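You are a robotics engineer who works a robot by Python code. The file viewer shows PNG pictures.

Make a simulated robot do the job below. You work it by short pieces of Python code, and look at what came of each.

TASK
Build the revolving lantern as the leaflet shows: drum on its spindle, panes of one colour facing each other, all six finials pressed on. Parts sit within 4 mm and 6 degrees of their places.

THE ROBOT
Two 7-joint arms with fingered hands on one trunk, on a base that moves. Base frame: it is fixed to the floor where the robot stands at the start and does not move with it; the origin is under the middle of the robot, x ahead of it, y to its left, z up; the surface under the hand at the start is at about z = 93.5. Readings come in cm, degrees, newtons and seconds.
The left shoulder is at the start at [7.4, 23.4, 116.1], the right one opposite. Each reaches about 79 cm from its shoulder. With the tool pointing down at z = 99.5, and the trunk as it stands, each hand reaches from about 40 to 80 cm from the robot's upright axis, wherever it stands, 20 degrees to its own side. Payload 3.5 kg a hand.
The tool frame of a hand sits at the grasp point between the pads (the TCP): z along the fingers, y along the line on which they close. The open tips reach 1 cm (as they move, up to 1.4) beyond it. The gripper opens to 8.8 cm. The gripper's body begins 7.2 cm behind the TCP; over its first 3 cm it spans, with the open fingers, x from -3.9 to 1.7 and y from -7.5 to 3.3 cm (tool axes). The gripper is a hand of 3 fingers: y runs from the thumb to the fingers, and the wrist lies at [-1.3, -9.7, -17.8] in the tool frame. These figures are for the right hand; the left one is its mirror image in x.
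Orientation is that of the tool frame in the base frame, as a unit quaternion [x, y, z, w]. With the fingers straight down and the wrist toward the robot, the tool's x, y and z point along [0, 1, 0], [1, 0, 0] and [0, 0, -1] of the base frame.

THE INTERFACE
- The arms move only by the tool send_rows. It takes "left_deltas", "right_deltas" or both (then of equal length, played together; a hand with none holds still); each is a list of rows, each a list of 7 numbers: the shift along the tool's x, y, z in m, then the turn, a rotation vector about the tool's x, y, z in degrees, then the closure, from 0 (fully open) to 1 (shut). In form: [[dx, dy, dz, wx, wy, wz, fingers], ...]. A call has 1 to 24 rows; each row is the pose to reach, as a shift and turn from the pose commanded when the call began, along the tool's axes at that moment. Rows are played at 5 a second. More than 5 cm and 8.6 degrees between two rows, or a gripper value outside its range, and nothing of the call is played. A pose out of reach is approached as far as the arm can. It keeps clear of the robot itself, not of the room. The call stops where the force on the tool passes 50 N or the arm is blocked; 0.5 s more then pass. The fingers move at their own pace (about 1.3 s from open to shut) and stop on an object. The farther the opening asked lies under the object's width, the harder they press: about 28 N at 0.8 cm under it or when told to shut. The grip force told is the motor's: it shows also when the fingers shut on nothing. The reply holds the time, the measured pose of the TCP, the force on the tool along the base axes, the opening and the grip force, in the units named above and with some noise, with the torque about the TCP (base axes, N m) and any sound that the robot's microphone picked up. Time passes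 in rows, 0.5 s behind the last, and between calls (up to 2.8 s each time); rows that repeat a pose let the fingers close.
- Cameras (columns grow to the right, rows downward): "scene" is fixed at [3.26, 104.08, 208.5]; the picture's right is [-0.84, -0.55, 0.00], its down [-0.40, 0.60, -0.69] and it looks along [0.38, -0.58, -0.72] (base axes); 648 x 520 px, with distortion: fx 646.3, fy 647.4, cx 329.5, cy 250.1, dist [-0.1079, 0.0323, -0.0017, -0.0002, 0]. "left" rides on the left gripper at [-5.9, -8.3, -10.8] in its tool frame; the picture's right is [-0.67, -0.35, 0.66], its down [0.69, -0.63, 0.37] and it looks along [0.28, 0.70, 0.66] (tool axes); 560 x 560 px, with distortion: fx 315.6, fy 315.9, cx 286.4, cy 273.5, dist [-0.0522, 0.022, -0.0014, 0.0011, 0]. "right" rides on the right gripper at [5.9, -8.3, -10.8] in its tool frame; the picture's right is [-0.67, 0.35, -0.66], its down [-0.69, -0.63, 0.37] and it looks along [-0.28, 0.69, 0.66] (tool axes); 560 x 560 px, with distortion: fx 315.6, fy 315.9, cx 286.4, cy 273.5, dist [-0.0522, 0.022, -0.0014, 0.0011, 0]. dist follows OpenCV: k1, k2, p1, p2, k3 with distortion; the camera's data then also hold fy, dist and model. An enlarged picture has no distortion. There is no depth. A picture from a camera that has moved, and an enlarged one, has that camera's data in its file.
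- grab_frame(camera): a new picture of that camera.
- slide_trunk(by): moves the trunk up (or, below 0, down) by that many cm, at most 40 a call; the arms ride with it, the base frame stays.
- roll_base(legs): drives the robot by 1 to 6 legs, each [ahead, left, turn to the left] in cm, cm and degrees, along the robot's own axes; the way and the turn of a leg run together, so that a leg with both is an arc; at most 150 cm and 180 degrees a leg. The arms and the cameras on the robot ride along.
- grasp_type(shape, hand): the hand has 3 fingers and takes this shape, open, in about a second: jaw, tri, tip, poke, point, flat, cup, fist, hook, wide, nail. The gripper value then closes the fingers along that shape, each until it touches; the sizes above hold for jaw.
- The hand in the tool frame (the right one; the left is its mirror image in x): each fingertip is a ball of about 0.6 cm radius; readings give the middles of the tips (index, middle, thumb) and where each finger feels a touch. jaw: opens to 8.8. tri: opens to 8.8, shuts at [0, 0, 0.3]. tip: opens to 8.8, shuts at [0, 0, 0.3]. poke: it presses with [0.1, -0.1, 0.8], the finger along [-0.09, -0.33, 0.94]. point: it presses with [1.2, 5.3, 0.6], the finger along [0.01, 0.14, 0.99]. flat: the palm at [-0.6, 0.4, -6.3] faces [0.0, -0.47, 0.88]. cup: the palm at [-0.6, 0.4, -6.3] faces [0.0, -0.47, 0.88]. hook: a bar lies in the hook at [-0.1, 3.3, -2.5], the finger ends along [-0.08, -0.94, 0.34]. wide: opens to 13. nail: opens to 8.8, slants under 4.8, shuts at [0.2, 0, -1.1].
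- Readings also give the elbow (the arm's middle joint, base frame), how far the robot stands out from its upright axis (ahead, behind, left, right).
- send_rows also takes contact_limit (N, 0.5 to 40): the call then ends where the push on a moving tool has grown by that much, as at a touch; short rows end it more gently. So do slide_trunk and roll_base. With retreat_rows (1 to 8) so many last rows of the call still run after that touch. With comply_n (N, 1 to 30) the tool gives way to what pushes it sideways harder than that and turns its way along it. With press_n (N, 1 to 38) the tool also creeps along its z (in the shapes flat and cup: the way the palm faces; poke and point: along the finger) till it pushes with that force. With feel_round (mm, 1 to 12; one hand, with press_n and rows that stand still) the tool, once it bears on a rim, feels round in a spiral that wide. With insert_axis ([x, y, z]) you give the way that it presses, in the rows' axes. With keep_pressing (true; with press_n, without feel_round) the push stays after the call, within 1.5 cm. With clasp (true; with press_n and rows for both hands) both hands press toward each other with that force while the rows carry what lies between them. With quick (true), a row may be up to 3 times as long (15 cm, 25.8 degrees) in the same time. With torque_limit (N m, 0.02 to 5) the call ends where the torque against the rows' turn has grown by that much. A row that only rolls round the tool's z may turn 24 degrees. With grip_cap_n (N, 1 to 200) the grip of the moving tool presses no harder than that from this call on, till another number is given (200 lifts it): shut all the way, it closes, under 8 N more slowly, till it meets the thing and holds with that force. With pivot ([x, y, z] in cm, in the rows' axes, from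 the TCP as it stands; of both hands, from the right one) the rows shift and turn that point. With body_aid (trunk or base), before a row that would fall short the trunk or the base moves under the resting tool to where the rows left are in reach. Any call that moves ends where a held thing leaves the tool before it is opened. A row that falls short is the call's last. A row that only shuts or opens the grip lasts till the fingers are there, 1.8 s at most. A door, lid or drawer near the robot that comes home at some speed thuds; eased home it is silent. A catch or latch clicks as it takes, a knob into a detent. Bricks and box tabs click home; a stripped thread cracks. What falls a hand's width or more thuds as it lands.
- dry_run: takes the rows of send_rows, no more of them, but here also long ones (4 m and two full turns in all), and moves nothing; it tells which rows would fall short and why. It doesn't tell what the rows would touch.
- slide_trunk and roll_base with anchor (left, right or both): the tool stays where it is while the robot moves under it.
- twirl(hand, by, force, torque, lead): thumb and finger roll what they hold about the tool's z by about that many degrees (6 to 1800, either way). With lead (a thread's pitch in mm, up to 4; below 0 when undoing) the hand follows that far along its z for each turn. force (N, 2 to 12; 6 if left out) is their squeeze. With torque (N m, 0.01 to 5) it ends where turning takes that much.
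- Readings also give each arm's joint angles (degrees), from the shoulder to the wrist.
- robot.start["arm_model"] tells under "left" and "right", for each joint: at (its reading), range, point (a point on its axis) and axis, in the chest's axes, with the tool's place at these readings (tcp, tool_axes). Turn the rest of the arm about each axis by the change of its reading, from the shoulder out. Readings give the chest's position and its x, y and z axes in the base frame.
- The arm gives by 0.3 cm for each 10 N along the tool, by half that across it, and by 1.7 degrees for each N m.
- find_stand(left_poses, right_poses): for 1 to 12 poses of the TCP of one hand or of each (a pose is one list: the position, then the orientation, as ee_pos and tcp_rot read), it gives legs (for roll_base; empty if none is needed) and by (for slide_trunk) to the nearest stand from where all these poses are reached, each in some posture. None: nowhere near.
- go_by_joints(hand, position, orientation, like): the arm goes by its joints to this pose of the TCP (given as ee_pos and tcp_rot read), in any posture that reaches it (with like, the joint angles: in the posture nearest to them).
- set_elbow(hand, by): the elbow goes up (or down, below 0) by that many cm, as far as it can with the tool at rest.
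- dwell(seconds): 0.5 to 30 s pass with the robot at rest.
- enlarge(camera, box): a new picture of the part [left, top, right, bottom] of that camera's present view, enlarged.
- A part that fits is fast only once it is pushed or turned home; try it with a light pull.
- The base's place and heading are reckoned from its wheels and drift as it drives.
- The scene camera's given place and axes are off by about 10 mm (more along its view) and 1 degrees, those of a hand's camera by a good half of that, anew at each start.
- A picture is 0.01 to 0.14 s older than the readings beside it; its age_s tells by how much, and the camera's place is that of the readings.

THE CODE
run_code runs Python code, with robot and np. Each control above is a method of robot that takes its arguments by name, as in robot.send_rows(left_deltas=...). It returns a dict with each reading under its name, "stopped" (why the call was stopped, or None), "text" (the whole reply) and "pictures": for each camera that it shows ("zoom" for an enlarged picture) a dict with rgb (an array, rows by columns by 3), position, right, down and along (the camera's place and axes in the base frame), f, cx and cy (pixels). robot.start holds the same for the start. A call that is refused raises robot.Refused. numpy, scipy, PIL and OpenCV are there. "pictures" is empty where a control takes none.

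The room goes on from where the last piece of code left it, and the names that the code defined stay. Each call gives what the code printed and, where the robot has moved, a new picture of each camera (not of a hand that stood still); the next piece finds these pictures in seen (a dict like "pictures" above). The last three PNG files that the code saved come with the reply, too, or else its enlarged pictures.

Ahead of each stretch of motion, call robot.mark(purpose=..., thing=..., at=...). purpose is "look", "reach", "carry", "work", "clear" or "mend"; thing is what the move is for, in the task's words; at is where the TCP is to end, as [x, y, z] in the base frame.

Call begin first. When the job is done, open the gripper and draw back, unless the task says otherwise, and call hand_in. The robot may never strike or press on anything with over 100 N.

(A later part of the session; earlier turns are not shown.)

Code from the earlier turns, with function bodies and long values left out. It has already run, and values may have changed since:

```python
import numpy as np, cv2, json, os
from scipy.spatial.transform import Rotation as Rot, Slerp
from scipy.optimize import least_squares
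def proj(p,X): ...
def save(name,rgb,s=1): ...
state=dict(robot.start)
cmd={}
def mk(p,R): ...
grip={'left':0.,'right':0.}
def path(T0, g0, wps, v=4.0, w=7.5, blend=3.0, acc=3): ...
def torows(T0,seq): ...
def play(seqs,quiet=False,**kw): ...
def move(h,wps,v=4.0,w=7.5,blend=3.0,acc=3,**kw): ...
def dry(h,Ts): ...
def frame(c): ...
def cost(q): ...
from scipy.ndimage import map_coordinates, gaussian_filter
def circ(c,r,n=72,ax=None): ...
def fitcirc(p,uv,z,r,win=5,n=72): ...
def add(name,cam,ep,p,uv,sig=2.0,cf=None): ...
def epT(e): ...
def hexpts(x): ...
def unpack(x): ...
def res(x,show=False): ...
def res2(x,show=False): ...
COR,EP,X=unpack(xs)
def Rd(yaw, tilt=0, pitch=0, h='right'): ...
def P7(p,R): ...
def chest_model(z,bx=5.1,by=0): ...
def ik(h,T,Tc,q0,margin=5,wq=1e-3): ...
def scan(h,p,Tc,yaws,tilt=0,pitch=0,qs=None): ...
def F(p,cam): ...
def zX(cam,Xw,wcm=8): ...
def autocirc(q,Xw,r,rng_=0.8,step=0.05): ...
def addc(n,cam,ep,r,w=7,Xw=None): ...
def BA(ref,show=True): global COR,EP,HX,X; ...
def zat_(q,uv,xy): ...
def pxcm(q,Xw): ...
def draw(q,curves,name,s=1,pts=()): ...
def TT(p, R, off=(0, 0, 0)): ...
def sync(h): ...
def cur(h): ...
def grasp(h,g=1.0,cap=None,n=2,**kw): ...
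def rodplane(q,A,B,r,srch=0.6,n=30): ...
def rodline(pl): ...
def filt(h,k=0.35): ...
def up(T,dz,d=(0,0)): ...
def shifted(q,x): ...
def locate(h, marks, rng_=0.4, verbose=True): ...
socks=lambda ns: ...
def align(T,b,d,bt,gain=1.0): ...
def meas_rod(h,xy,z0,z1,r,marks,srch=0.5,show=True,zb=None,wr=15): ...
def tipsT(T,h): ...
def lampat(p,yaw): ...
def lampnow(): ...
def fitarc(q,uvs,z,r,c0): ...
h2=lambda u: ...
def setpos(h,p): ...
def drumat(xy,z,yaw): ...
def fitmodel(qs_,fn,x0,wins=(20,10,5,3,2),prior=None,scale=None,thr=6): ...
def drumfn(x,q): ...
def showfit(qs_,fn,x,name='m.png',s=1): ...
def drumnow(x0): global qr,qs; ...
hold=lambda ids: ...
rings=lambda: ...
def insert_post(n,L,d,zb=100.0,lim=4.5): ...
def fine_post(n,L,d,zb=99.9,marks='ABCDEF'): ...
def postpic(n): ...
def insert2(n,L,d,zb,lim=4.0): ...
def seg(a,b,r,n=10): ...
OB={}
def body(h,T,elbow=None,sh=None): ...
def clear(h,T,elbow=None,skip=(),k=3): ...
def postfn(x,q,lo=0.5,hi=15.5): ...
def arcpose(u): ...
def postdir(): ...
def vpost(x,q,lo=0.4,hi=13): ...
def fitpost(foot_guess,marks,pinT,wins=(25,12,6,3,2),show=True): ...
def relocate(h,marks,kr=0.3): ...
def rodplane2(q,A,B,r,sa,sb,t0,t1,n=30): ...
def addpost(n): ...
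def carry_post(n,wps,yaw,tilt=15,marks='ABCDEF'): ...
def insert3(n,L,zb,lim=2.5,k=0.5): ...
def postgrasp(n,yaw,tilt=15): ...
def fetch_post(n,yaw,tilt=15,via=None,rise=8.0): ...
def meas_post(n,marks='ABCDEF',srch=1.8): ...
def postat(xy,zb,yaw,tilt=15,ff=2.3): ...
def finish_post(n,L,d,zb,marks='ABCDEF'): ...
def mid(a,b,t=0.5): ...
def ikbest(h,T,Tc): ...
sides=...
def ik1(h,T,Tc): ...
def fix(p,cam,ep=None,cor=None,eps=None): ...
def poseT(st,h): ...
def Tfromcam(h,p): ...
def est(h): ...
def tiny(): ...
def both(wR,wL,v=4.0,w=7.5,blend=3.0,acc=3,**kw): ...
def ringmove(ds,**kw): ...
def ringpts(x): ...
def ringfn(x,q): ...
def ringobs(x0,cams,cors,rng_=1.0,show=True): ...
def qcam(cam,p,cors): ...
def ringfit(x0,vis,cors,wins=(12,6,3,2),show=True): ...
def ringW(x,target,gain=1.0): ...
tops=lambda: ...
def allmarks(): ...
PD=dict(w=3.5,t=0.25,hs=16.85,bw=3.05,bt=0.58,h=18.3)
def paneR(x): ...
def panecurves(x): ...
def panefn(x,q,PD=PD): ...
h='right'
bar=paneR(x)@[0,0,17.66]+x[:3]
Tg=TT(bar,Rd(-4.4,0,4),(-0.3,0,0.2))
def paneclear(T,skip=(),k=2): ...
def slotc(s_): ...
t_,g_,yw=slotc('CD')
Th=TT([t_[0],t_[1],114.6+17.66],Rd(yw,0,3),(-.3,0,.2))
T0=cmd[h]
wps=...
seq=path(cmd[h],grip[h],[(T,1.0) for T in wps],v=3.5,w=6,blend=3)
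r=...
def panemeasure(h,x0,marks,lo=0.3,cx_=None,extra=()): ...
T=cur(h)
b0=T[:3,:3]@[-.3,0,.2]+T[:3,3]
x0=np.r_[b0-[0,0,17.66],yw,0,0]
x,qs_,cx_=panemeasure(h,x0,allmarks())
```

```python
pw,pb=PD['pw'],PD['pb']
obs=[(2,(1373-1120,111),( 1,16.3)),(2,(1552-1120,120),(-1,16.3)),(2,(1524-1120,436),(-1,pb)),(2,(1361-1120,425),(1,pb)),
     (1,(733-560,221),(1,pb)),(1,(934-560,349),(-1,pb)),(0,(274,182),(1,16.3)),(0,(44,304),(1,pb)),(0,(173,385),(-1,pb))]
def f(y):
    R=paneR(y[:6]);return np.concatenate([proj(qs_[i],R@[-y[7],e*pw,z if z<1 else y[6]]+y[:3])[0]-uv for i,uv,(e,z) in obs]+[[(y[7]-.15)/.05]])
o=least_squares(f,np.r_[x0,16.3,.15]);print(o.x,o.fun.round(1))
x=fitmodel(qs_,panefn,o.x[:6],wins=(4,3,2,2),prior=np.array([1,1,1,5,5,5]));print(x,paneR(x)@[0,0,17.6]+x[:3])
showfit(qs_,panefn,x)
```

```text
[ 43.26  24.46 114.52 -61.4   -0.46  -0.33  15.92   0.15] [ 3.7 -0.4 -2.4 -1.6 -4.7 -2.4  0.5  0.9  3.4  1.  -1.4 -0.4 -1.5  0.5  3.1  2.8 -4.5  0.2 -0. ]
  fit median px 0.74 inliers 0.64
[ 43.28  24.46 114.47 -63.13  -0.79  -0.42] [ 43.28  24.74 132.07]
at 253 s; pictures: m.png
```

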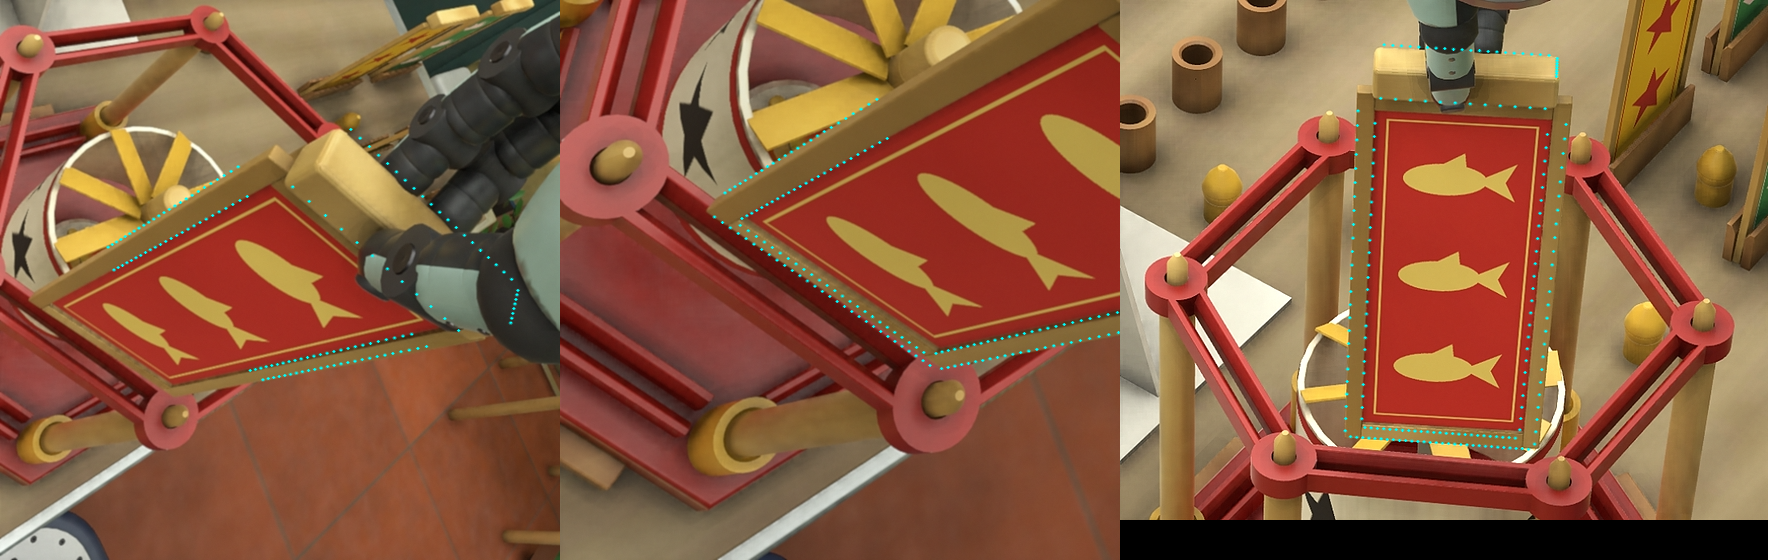

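```python
R=paneR(x)
qa=shifted(fix(zX(h,x[:3]+R@[0,2.6,0.6],6),h),cx_);qb=shifted(fix(zX(h,x[:3]+R@[0,-2.6,0.6],6),h),cx_)
qc=fix(zX('scene',x[:3]+R@[0,0,1],13),'scene');qd=fix(zX('scene',x[:3]+R@[0,0,15.5],13),'scene')
save('a.png',np.hstack([qa['rgb'],qb['rgb']]),1.5);save('b.png',np.hstack([qc['rgb'],qd['rgb']]),1.4)
```

```text
at 253 s; pictures: a.png, b.png
```

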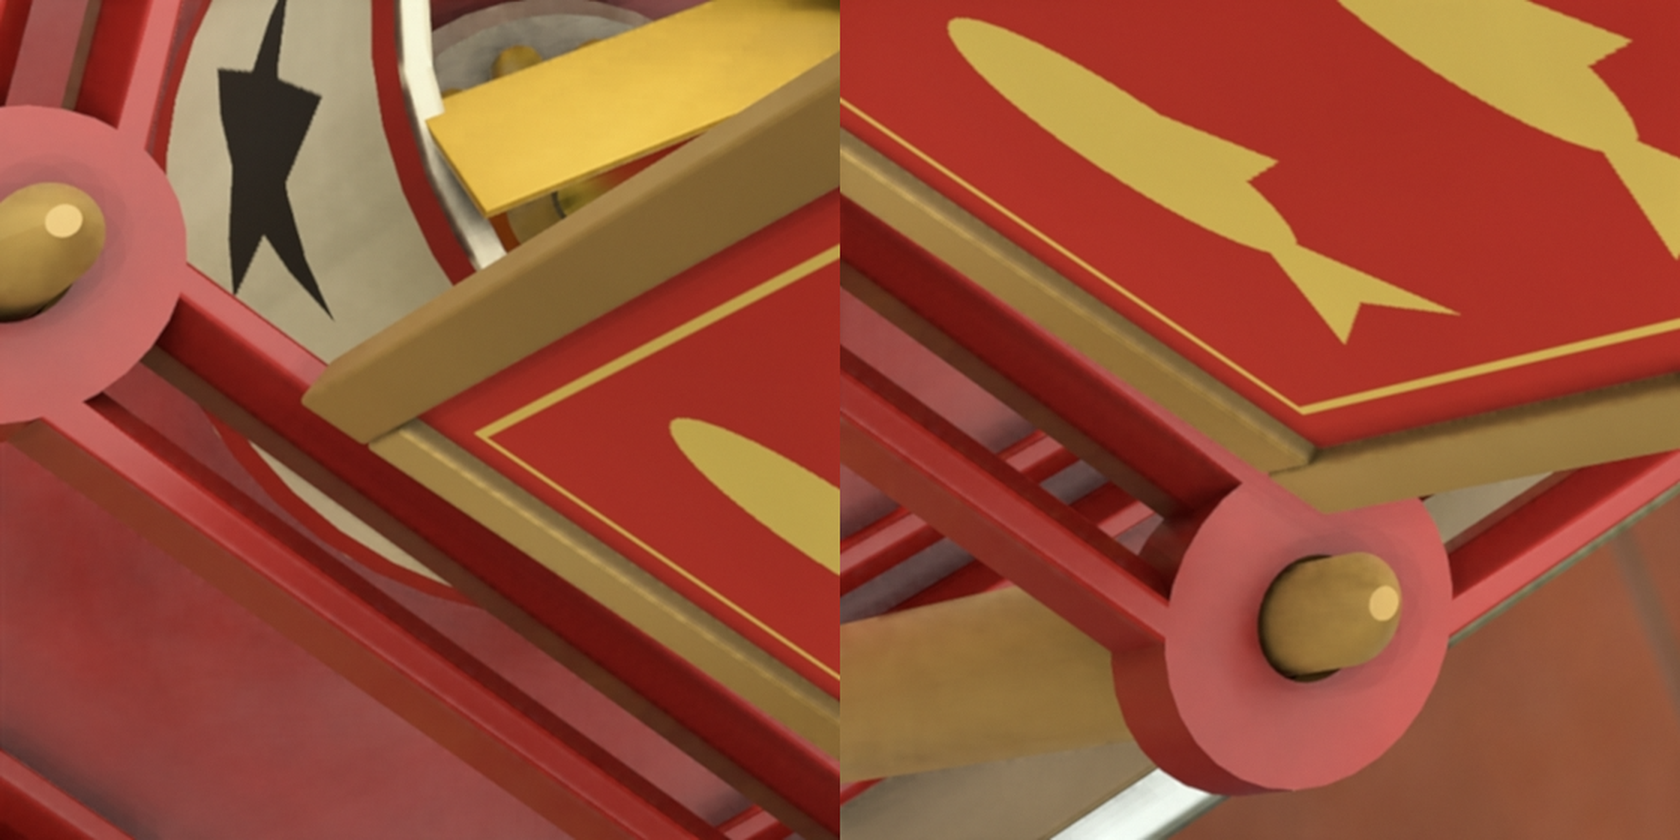

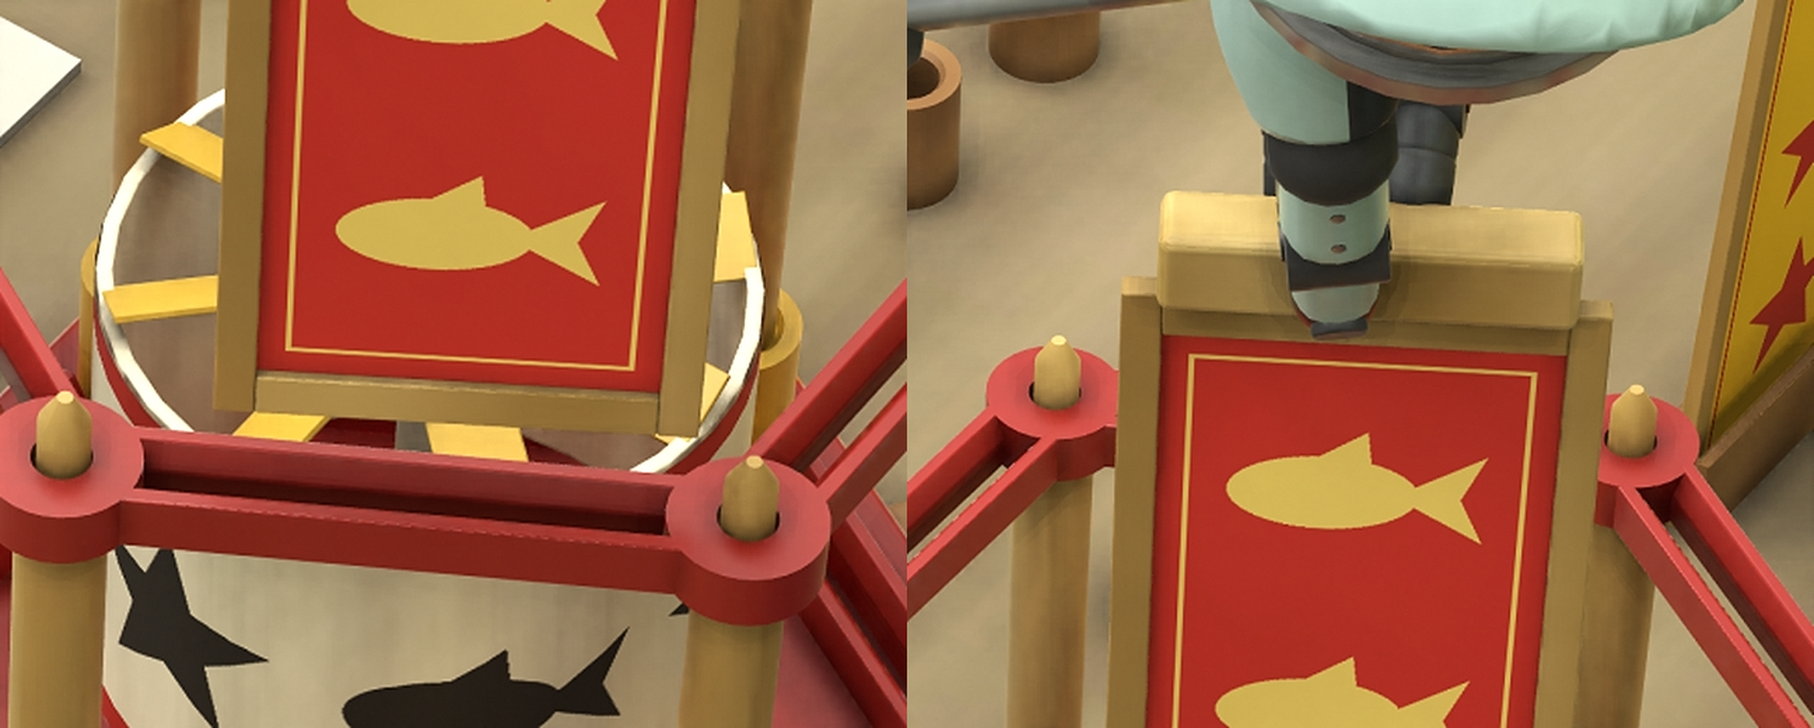

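```python
pt=lambda u,v,s,o=0:(np.array([u-o,v])+.5)/s-.5
# names: (kind,e)
obs=[(qa,pt(483,434,1.5),'lb',1),(qa,pt(304,402,1.5),'ob',1),(qa,pt(370,444,1.5),'ib',1),
     (qb,pt(1303,410,1.5,840),'lb',-1),(qb,pt(1270,474,1.5,840),'ib',-1),(qb,pt(1335,515,1.5,840),'ob',-1),
     (qc,pt(288,349,1.4),'lb',1),(qc,pt(632,369,1.4),'lb',-1),(qc,pt(214,408,1.4),'ob',1),(qc,pt(700,436,1.4),'ob',-1),(qc,pt(253,411,1.4),'ib',1),(qc,pt(659,434,1.4),'ib',-1),
     (qd,pt(1192,355,1.4,907),'lt',1),(qd,pt(1534,373,1.4,907),'lt',-1),(qd,pt(1122,292,1.4,907),'ot',1),(qd,pt(1613,317,1.4,907),'ot',-1),
     (qs_[0],np.array([274,198.]),'lt',1),(qs_[0],np.array([268.5,153.]),'ot',1)]
def P3(d,k,e):
    w,t,pw,tp,lw,lb,lt,hs=d
    return np.array({'lb':[-tp,e*lw,lb],'lt':[-tp,e*lw,lt],'ob':[-t,e*w,0],'ib':[-t,e*pw,0],'ot':[-t,e*w,hs]}[k])
d0=np.array([3.4,.22,2.83,.05,2.45,1.2,15.5,16.9])
def f(y):
    R=paneR(y[:6]);return np.concatenate([(proj(q,R@P3(y[6:],k,e)+y[:3])[0]-uv)/pxcm(q,y[:3]) for q,uv,k,e in obs]+[(y[6:]-d0)/np.array([1,.1,1,.3,1,10,10,10])*.02])
o=least_squares(f,np.r_[x,d0]);print(o.x,'\n',o.fun.round(2))
xx=o.x[:6];print(paneR(xx)@[0,0,17.6]+xx[:3], 'tool bar',cmd[h][:3,:3].T@(paneR(xx)@[0,0,17.6]+xx[:3]-cmd[h][:3,3]))
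```

```text
[ 43.23  24.33 114.35 -62.29  -1.16  -0.68   3.51   0.21   2.92   0.1    2.46   1.25  15.71  17.02] 
 [-0.    0.02 -0.01 -0.02 -0.01 -0.01  0.01  0.01  0.02 -0.   -0.02 -0.01  0.01  0.    0.   -0.01 -0.    0.01 -0.   -0.    0.02 -0.   -0.   -0.01 -0.02  0.03
 -0.    0.02 -0.03 -0.    0.    0.    0.03 -0.03  0.01  0.02  0.   -0.    0.    0.    0.    0.    0.    0.  ]
[ 43.25  24.74 131.95] tool bar [-0.73  0.21  0.74]
at 253 s; pictures: none, as the robot has not moved
```

```python
cs=[circ(X['T'+n],1.2) for n in 'ABCDEF']
ims=[draw(q,cs,None,1) for q in (qa,qb)];ims2=[draw(q,cs,None,1) for q in (qc,qd)]
save('a.png',np.hstack(ims),1.4);save('b.png',np.hstack(ims2),1.4)
for n in 'ABCDEF':
    q=fix(zX('scene',X['T'+n],6),'scene');uv,rr,rs=autocirc(q,X['T'+n],1.2,0.4);print(n,(uv-proj(q,X['T'+n])[0])/pxcm(q,X['T'+n]),rr,rs)
save('a.png',np.hstack(ims),1.4)
```

```text
A [0.02 0.01] 1.195838321033013 0.2614075560485989
B [0.01 0.  ] 1.1959400522997952 0.22777192461229476
C [ 0. -0.] 1.1985178918523594 0.2632725950903829
D [0. 0.] 1.197878520101152 0.2451599191134607
E [0.01 0.  ] 1.1947295486650056 0.23645256902520692
F [0.02 0.01] 1.2054998426076609 0.2566619934754458
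at 253 s; pictures: b.png, a.png
```

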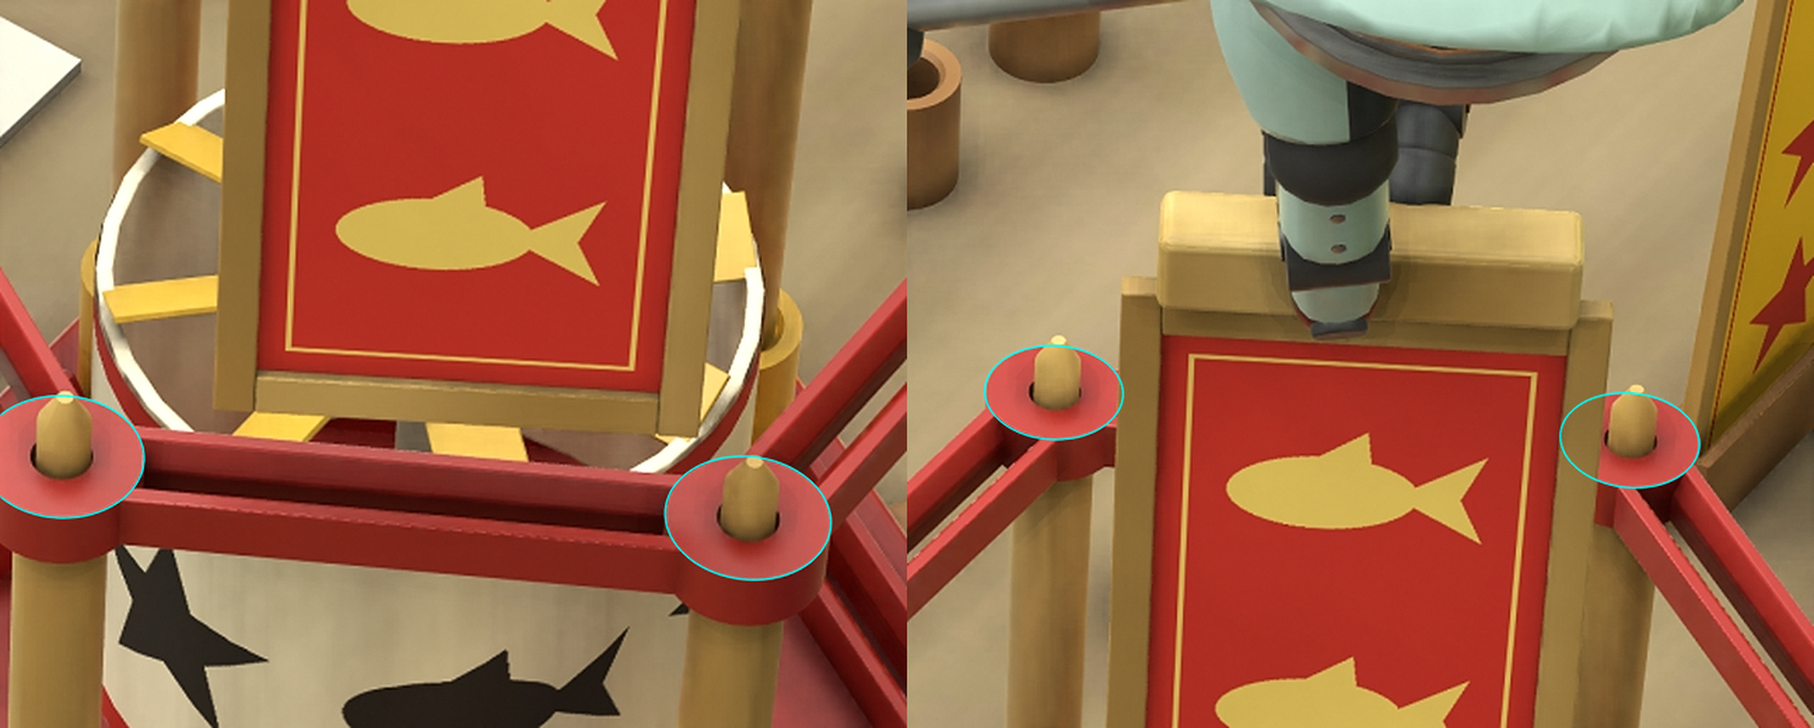

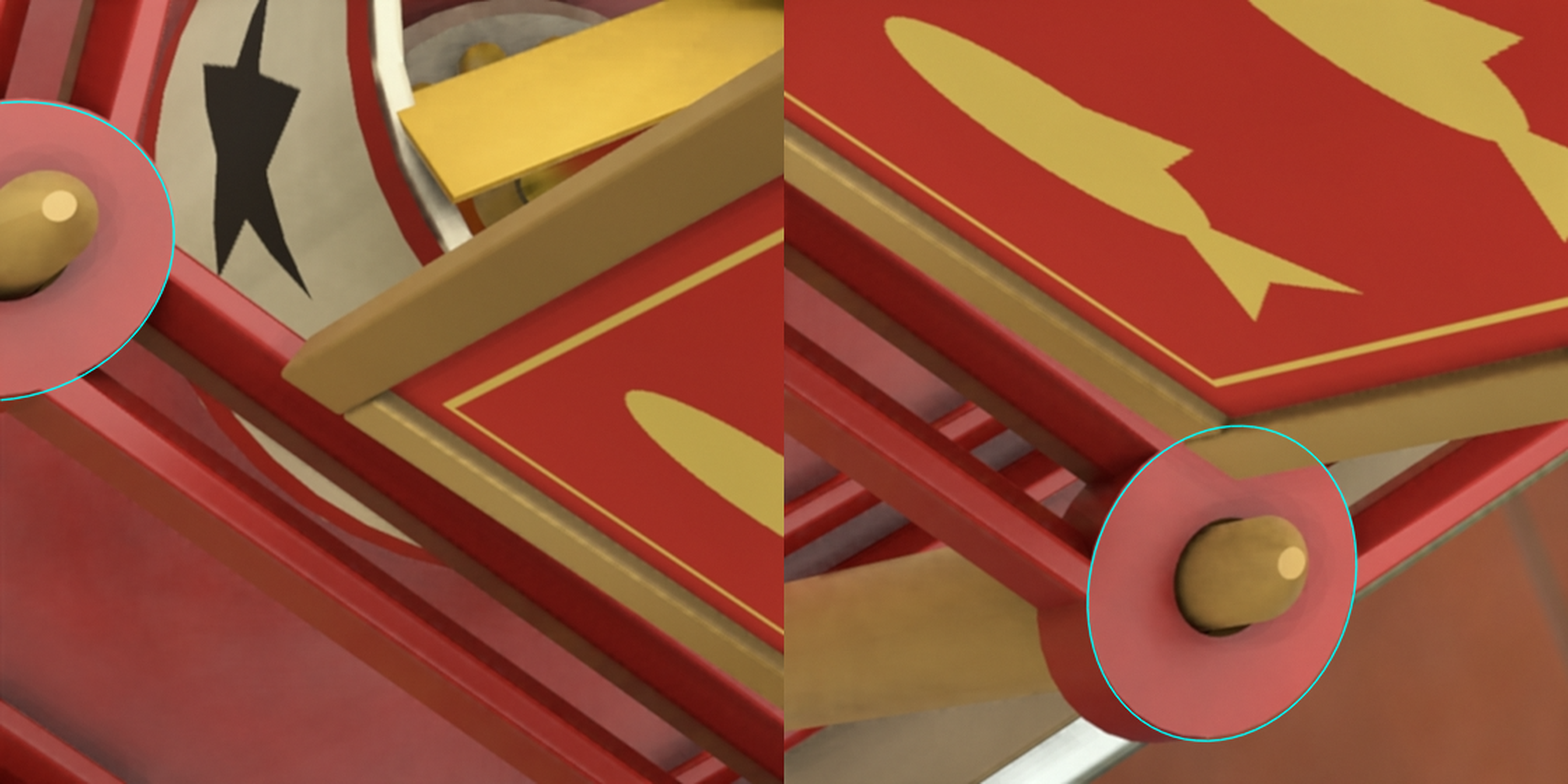

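```python
from scipy.optimize import differential_evolution
PD.update(w=3.5,t=0.2,pw=2.9,tp=0.1,lw=2.46,lb=1.25,lt=15.71,hs=17.0,h=18.4)
def border(x,q,n=30):
    R=paneR(x);s=np.sign((R.T@(q['position']-x[:3]))[0]);tp,lw,lb,lt=[PD[k] for k in('tp','lw','lb','lt')]
    lo=max(lb+.2,q.get('lo',0));hi=min(lt-.2,q.get('hi',99));A=[];D=[]
    for e in(-1,1): A+=[[s*tp,e*lw,z] for z in np.linspace(lo,hi,n)];D+=[[0,0,1]]*n
    for z,ok in((lb,q.get('lo',0)<1),(lt,q.get('hi',99)>15.8)):
        if ok: A+=[[s*tp,y,z] for y in np.linspace(-lw+.2,lw-.2,n//2)];D+=[[0,1,0]]*(n//2)
    return np.array(A)@R.T+x[:3],np.array(D,float)@R.T
def _nm(q,A,D):
    u=proj(q,A);t=proj(q,A+0.01*D)-u;t/=np.linalg.norm(t,axis=1)[:,None]+1e-12;return u,np.c_[t[:,1],-t[:,0]]
def _g(q,sg): return gaussian_filter(q['rgb'][...,1].astype(float),sg)
def _s(im,p): return map_coordinates(im,[p[...,1],p[...,0]],order=1,mode='nearest')
def panesearch(qs_,x0,sign,rg=(0.6,0.6,0.6,4,3.5,3.5),seed=1):
    ims=[_g(q,1.6) for q in qs_];top0=paneR(x0)@[0,0,17.7]+x0[:3]
    def un(y):
        x=np.array(x0,float);x[3:]+=y[3:];x[:3]=top0+y[:3]-paneR(x)@[0,0,17.7];return x
    def sc(y):
        x=un(y);tot=0
        for q,im in zip(qs_,ims):
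            u,nm=_nm(q,*border(x,q,12));d=4.5;c=_s(im,u);a=_s(im,u+d*nm);b=_s(im,u-d*nm)
            tot+=np.sqrt(np.clip(np.minimum(sign*(c-a),sign*(c-b))-0.3*abs(a-b),0,25)).mean()
        return -tot
    o=differential_evolution(sc,[(-a,a) for a in rg],popsize=14,maxiter=70,tol=1e-3,seed=seed,polish=False);print('  search',round(o.fun,2));return un(o.x)
def ridgefit(qs_,x0,sign,wins=(5,3,2),prior=(2,2,2,10,10,10),dims=False):
    ims=[_g(q,1.0) for q in qs_];x=np.array(x0,float)
    for w in wins:
        tg=[]
        for q,im in zip(qs_,ims):
            A,D=border(x,q);u,nm=_nm(q,A,D);s=np.arange(-w-5,w+5.01,.25);v=sign*_s(gaussian_filter(im,1.0),u[:,None]+nm[:,None]*s[None,:,None])
            g=2*v[:,20:-20]-v[:,:-40]-v[:,40:]-abs(v[:,:-40]-v[:,40:]);k=g.argmax(1);H,W=im.shape
            ok=(g.max(1)>8)&(u[:,0]>6)&(u[:,0]<W-6)&(u[:,1]>6)&(u[:,1]<H-6)&(k>0)&(k<g.shape[1]-1)
            off=[]
            for i in range(len(u)):
                seg_=v[i,k[i]:k[i]+41];ww=np.clip(seg_-(max(seg_[0],seg_[-1])*.6+.4*seg_.max()),0,None);off.append((ww*s[k[i]:k[i]+41]).sum()/(ww.sum()+1e-9))
            tg.append((u+nm*np.array(off)[:,None],nm,ok))
        def f(y): return np.concatenate([((proj(q,border(y,q)[0])-e)*nm).sum(1)[ok] for q,(e,nm,ok) in zip(qs_,tg)]+[(y-np.array(x0))/prior])
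        o=least_squares(f,x,loss='cauchy',f_scale=max(w/4,.5),x_scale='jac');x=o.x
    print('  ridge n',[int(t[2].sum()) for t in tg],'med',np.median(abs(o.fun[:-6])).round(2),'inl',(abs(o.fun[:-6])<1).mean().round(2),'x',x,'bar',paneR(x)@[0,0,17.7]+x[:3])
    return x
for q in (qa,qb,qc,qd): q.update(lo=0,hi=99)
qs_[0].update(lo=0,hi=99);qs_[1].update(lo=0,hi=99);qs_[2].update(lo=0,hi=99)
xh=ridgefit([qs_[0],qs_[1],qa,qb],xx,1)
xs=ridgefit([qs_[0],qs_[1],qa,qb,qs_[2],qc,qd],xx,1)
import time;t0=time.time()
xg=panesearch(qs_,x0,1);print(xg,time.time()-t0)
showfit(qs_,border,xs)
```

```text
ridge n [71, 62, 24, 23] med 0.14 inl 0.99 x [ 43.25  24.35 114.38 -62.3   -1.29  -0.55] bar [ 43.21  24.78 132.08]
  ridge n [70, 62, 23, 23, 90, 45, 46] med 0.2 inl 0.99 x [ 43.24  24.36 114.39 -62.3   -1.19  -0.55] bar [ 43.22  24.76 132.09]
  search -12.55
[ 43.25  24.33 114.37 -62.4   -1.36  -0.63] 18.635462522506714
at 253 s; pictures: m.png
```

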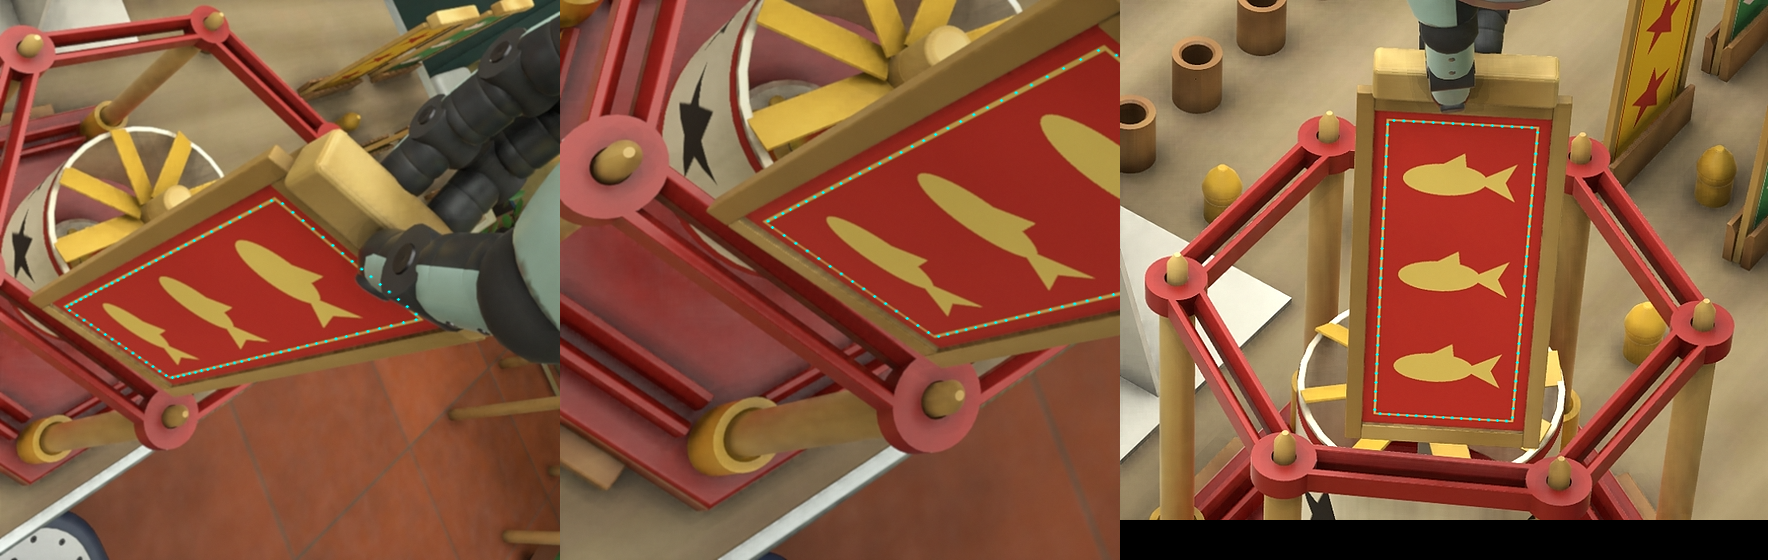

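```python
def paneT(x): return mk(x[:3],paneR(x))
def panegoal(x,s_,z,h='right'):
    t_,g_,yw=slotc(s_);k=(z-96.1)/(113.05-96.1);p=g_+(t_-g_)*k*0+ (t_-g_)*[.5,.5,0];p[2]=z
    return paneT(np.r_[p,yw,0,0])@np.linalg.inv(paneT(x))@cmd[h]
x=xs.copy();x[4]=-1.25
Ta=panegoal(x,'CD',113.9);Tb=panegoal(x,'CD',98.4)
inh=np.linalg.inv(cmd[h])@paneT(x);print(inh[:3,3])
seq=path(cmd[h],1.0,[(Ta,1.0)],v=0.5,w=1.5)+[(Ta,1.0)]+path(Ta,1.0,[(Tb,1.0)],v=1.2,acc=3)
print(len(seq))
r=play({h:seq},contact_limit=2.5)
print(state[h+'_fingertips'])
q=zX('scene',np.array([44,25,106.]),30);save('b.png',q['rgb'],1.3)
```

```text
[-0.88 -0.37 18.28]
20
right t 260.3 pos [44.31, 25.25, 116.71] err [ 0.   -0.31 -0.06] 0.36 F [-0.4, 0.7, 0.0] M [-0.02, 0.0, 0.05] open 0.67 gf 8.3 q [103.8, 8.0, -96.6, 74.4, -137.7, 127.5, -75.3] stop None
[[0.6, 0.93, 0.27], [-0.92, 0.89, 0.33], [0.19, -1.09, 0.35]]
at 260 s; pictures: scene, right, b.png
```

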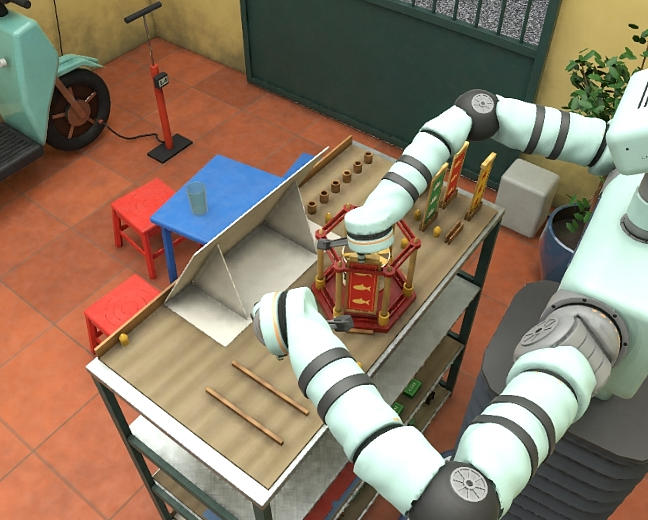

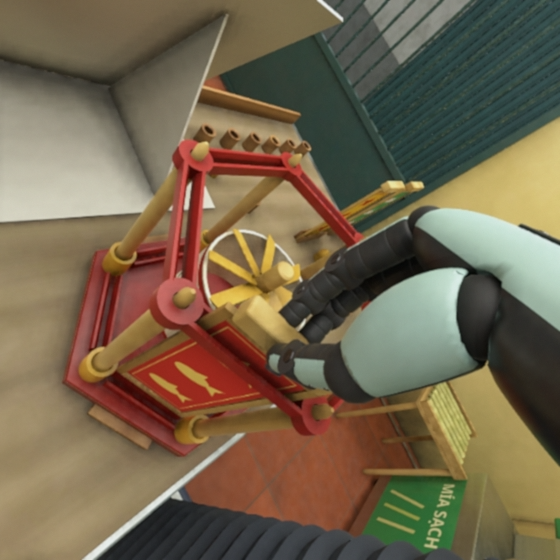

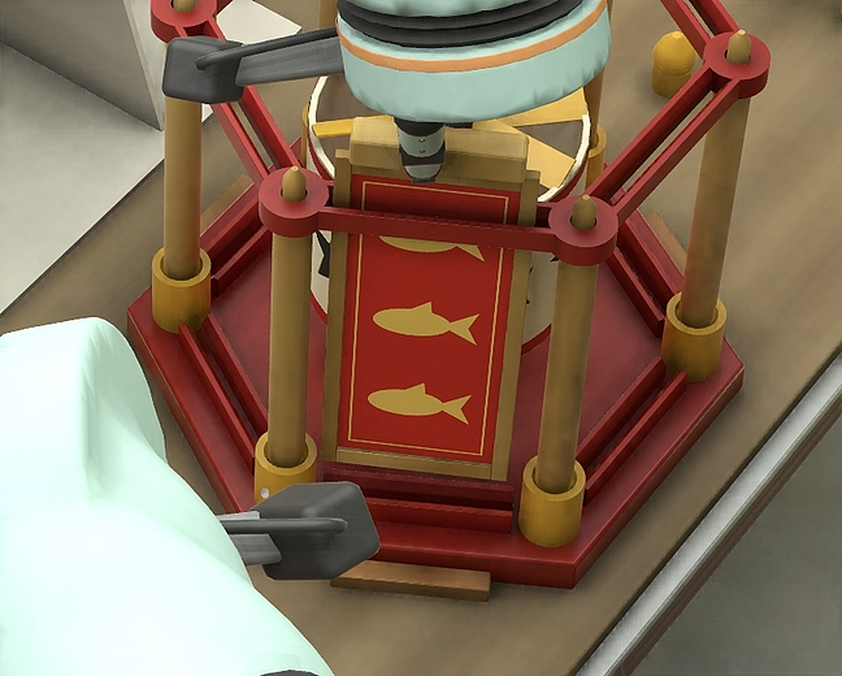

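```python
def Tx(T):
    e=Rot.from_matrix(T[:3,:3]).as_euler('ZYX',degrees=True);return np.r_[T[:3,3],e]
def panemeasure(h,inh,sign,marks,hi=99,search=True,scene=True,rg=(0.6,0.6,0.6,4,3.5,3.5)):
    cx_=relocate(h,marks);x0=Tx(cmd[h]@inh);R=paneR(x0)
    qs_=[shifted(fix(zX(h,x0[:3]+R@[0,0,11],15),h),cx_),shifted(fix(zX(h,x0[:3]+R@[0,0,4],11),h),cx_)]
    if scene: qs_.append(fix(zX('scene',x0[:3]+R@[0,0,8.5],18),'scene'))
    for q in qs_: q.update(lo=0,hi=hi)
    x=panesearch(qs_,x0,sign,rg) if search else x0
    x=ridgefit(qs_,x,sign)
    showfit(qs_,border,x)
    return x,qs_
def sloterr(x,s_):
    t_,g_,yw=slotc(s_);n=np.array([np.cos(np.radians(yw)),np.sin(np.radians(yw)),0]);a=np.array([-n[1],n[0],0]);R=paneR(x)
    pr=x[:3]+R[:,2]*(112.6-x[2])/R[2,2]
    print('  foot across %.2f along %.2f z %.2f | at ring across %.2f along %.2f | yaw %.1f lean %.1f inpl %.1f'%((x[:3]-g_)@n,(x[:3]-g_)@a,x[2],(pr-t_)@n,(pr-t_)@a,x[3]-yw,x[4],x[5]))
x,qs_=panemeasure(h,inh,1,allmarks(),rg=(.4,.4,.4,2,2,2))
sloterr(x,'CD');print((np.linalg.inv(cmd[h])@paneT(x))[:3,3])
```

```text
locate right 16 [ 0.21  0.11 -0.   -0.19  0.37  0.13] res 6.5
  actual-cmd [ 0.21 -0.03 -0.13] [-0.24 -0.12  0.12]
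  search -11.96
  ridge n [66, 65, 85] med 0.17 inl 1.0 x [ 44.05  24.65  98.15 -65.76  -1.01   0.23] bar [ 43.86  24.9  115.85]
  foot across 0.43 along 0.22 z 98.15 | at ring across 0.19 along 0.15 | yaw -1.4 lean -1.0 inpl 0.2
[-0.8  -0.09 18.41]
at 260 s; pictures: m.png
```

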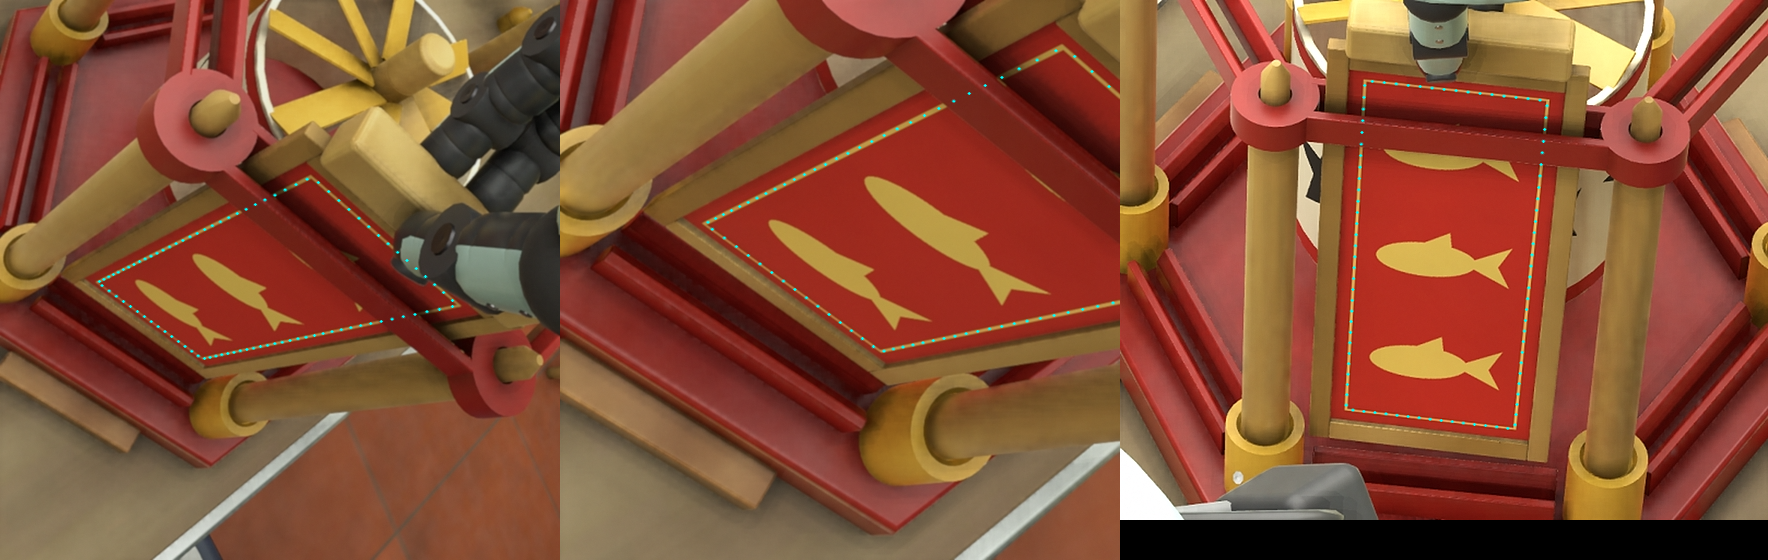

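```python
Ta=panegoal(x,'CD',97.7);Tb=panegoal(x,'CD',95.9)
inh=np.linalg.inv(cmd[h])@paneT(x)
seq=path(cmd[h],1.0,[(Ta,1.0)],v=0.4,w=1.0,acc=1)+[(Ta,1.0)]+path(Ta,1.0,[(Tb,1.0)],v=0.35,acc=1)
r=play({h:seq},contact_limit=2.5)
print(r['text'].split('\n')[0:2],state[h+'_fingertips'])
x,qs_=panemeasure(h,inh,1,allmarks(),rg=(.4,.4,.4,2,2,2))
sloterr(x,'CD');print((np.linalg.inv(cmd[h])@paneT(x))[:3,3])
```

```text
right t 262.4 pos [44.22, 25.44, 114.57] err [-0.11 -0.14  0.18] 0.48 F [0.2, 1.5, 1.8] M [-0.01, 0.01, 0.0] open 0.67 gf 8.1 q [100.9, 7.7, -96.7, 74.6, -138.5, 124.7, -73.4] stop None
['time: 262.4', 'left_ee_pos: [41.5, 58.45, 128.26]'] [[0.6, 0.93, 0.27], [-0.92, 0.89, 0.33], [0.19, -1.09, 0.35]]
locate right 15 [ 0.26  0.19 -0.01 -0.09  0.35  0.12] res 4.6
  actual-cmd [0.13 0.   0.16] [ 0.19 -0.29 -0.44]
  search -10.39
  ridge n [58, 62, 72] med 0.17 inl 0.98 x [ 43.82  24.89  95.98 -65.42  -0.28  -0.03] bar [ 43.79  24.97 113.68]
  foot across 0.11 along 0.11 z 95.98 | at ring across 0.05 along 0.11 | yaw -1.0 lean -0.3 inpl -0.0
[-0.8  -0.01 18.5 ]
at 262 s; pictures: scene, right, m.png
```

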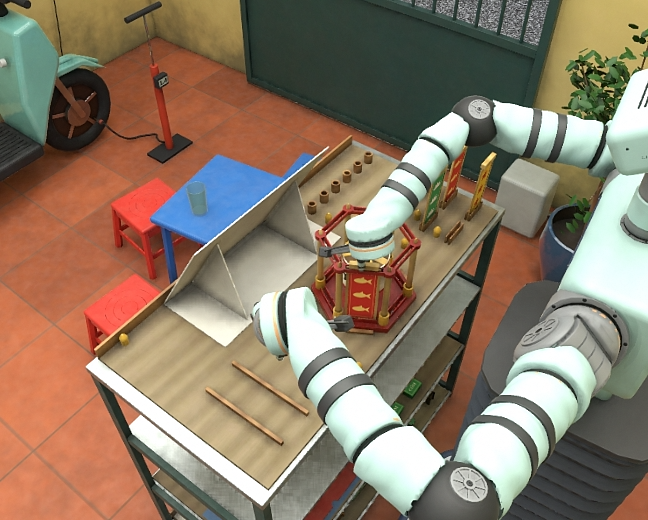

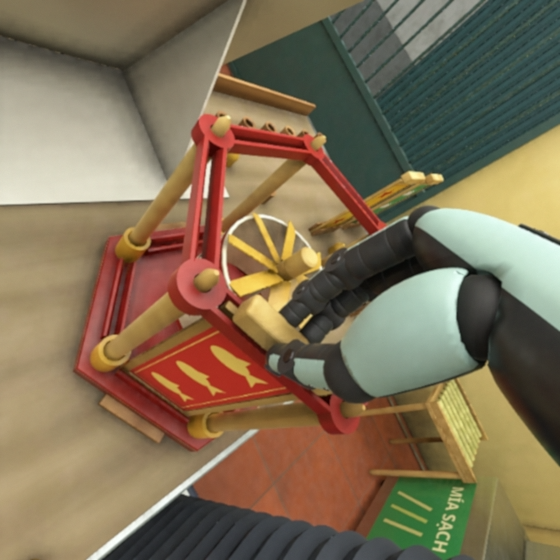

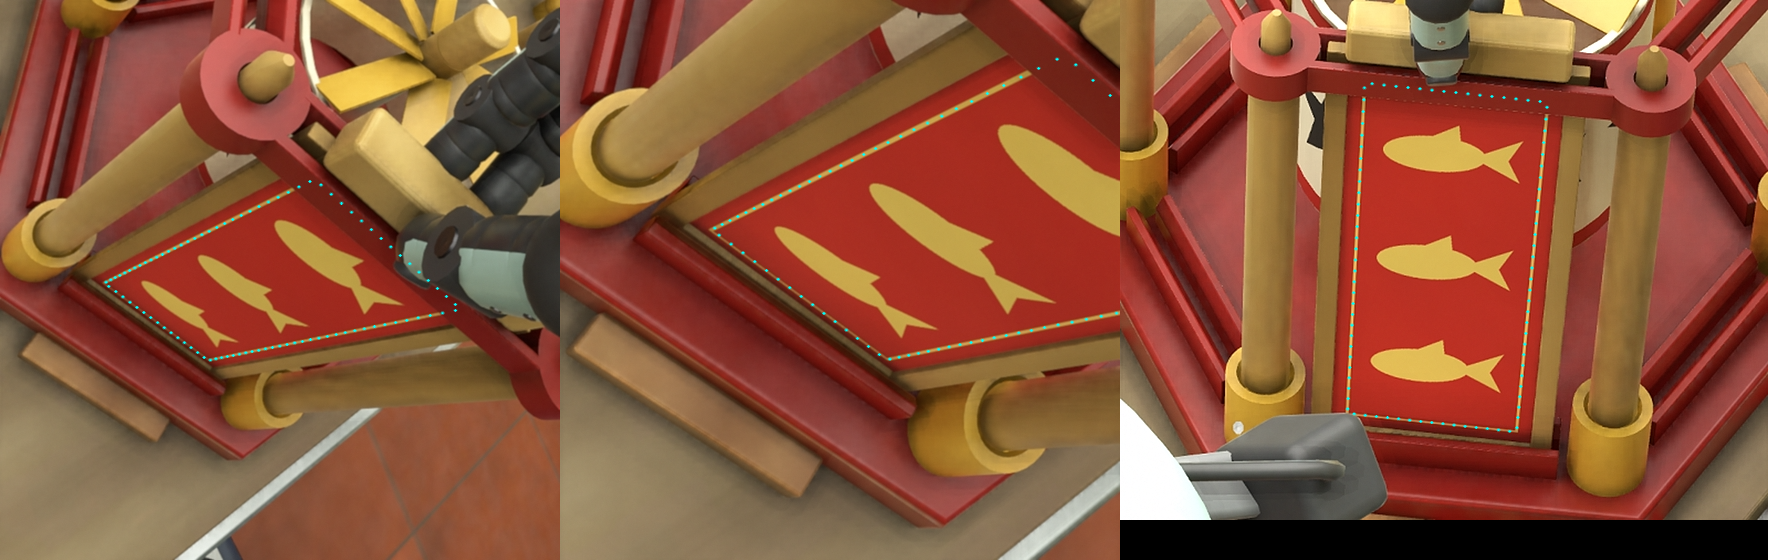

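```python
def addpane(name,x):
    R=paneR(x);OB[name]=np.array([np.r_[R@[0,a,z]+x[:3],0.6] for a in np.linspace(-3,3,7) for z in np.linspace(1,17.8,12)])
addpane('pCD',x)
def topane(name,pitch=2.5,tilt=0,via=()):
    global Tg
    b=np.r_[X[name][:2],112.3];Tg=TT(b,Rd(-4.4,tilt,pitch),(-0.3,0,0.2))
    T0=cmd[h].copy()
    robot.mark(purpose='clear',thing='pane just seated',at=up(T0,5)[:3,3].round(1).tolist())
    seq=[(T0,0.8),(T0,0.68)]+path(T0,0.68,[(up(T0,6.5),0.62)]+[(T,0.62) for T in via]+[(up(Tg,8.5),0.62),(up(Tg,3),0.62)],v=4,w=6.5,blend=4)
    print('min clear',min((clear(h,T,k=1)[0] for T,g in seq[4:])))
    return seq
seq=topane('Rd2')
print(dry(h,[T for T,g in seq[2:]][:24]+[]))
play({h:seq[:5]},quiet=True) if False else None
robot.mark(purpose='reach',thing='red pane',at=Tg[:3,3].round(1).tolist())
r=play({h:seq})
```

```text
min clear (7.5, 'thumbbase', 'Rd2')
every row is in reach
right fingertips at the last pose, as now bent (base frame): [[44.6, -21.9, 115.2], [44.4, -23.4, 115.2], [42.5, -22.2, 115.1]]
right t 267.9 pos [43.37, -22.57, 115.46] err [-0.55 -0.37 -0.12] 0.28 F [-0.3, 0.3, 0.8] M [-0.02, -0.01, 0.02] open 3.33 gf 0.1 q [81.8, 102.7, -105.5, 114.8, -130.8, 34.9, -132.2] stop None
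at 268 s; pictures: scene, right
```

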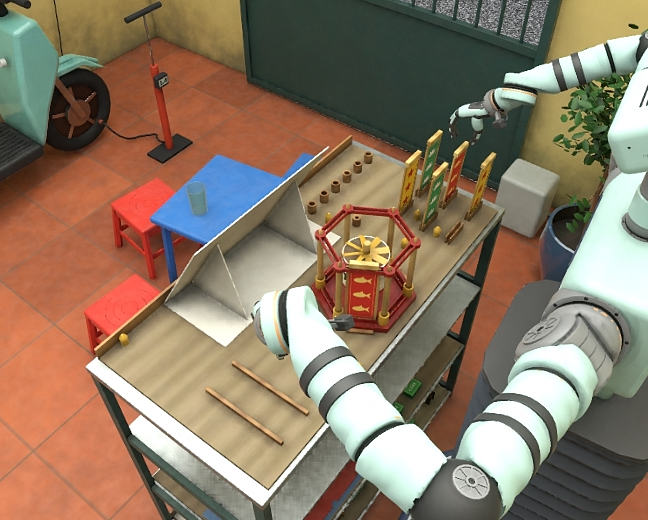

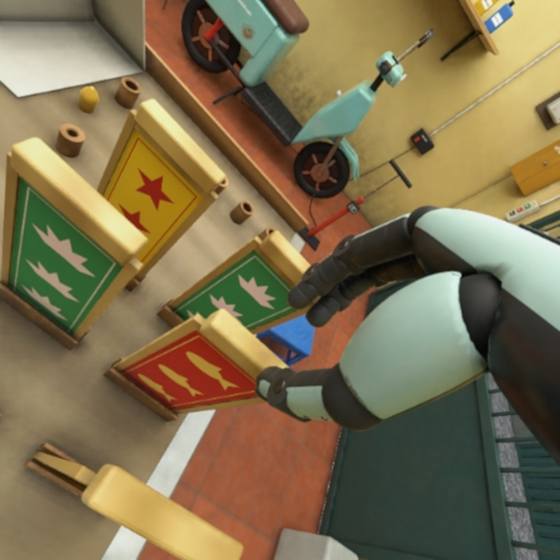

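```python
def standmeasure(name,sign,h='right',scene=True):
    cx_=relocate(h,allmarks());x0=np.r_[X[name][:2],94.5,-4.4,0,0]
    qs_=[shifted(fix(zX(h,x0[:3]+[0,0,11],15),h),cx_),shifted(fix(zX(h,x0[:3]+[0,0,6],12),h),cx_)]
    if scene: qs_.append(fix(zX('scene',x0[:3]+[0,0,9.5],18),'scene'))
    for q in qs_: q.update(lo=3,hi=99)
    x=panesearch(qs_[:2],x0,sign,(0.8,0.6,0.4,3,3.5,1.5))
    x=ridgefit(qs_[:2],x,sign);showfit(qs_,border,x)
    return x,qs_
x,qs_=standmeasure('Rd2',1)
```

```text
locate right 5 [ 0.13  0.18 -0.04 -0.    0.04  0.09] res 0.7
  actual-cmd [-0.44 -0.02 -0.12] [ 0.2  -0.18 -0.04]
  search -8.82
  ridge n [72, 63] med 0.08 inl 1.0 x [ 44.45 -22.76  94.52  -4.38  -2.97   0.11] bar [ 43.53 -22.72 112.2 ]
at 268 s; pictures: m.png
```

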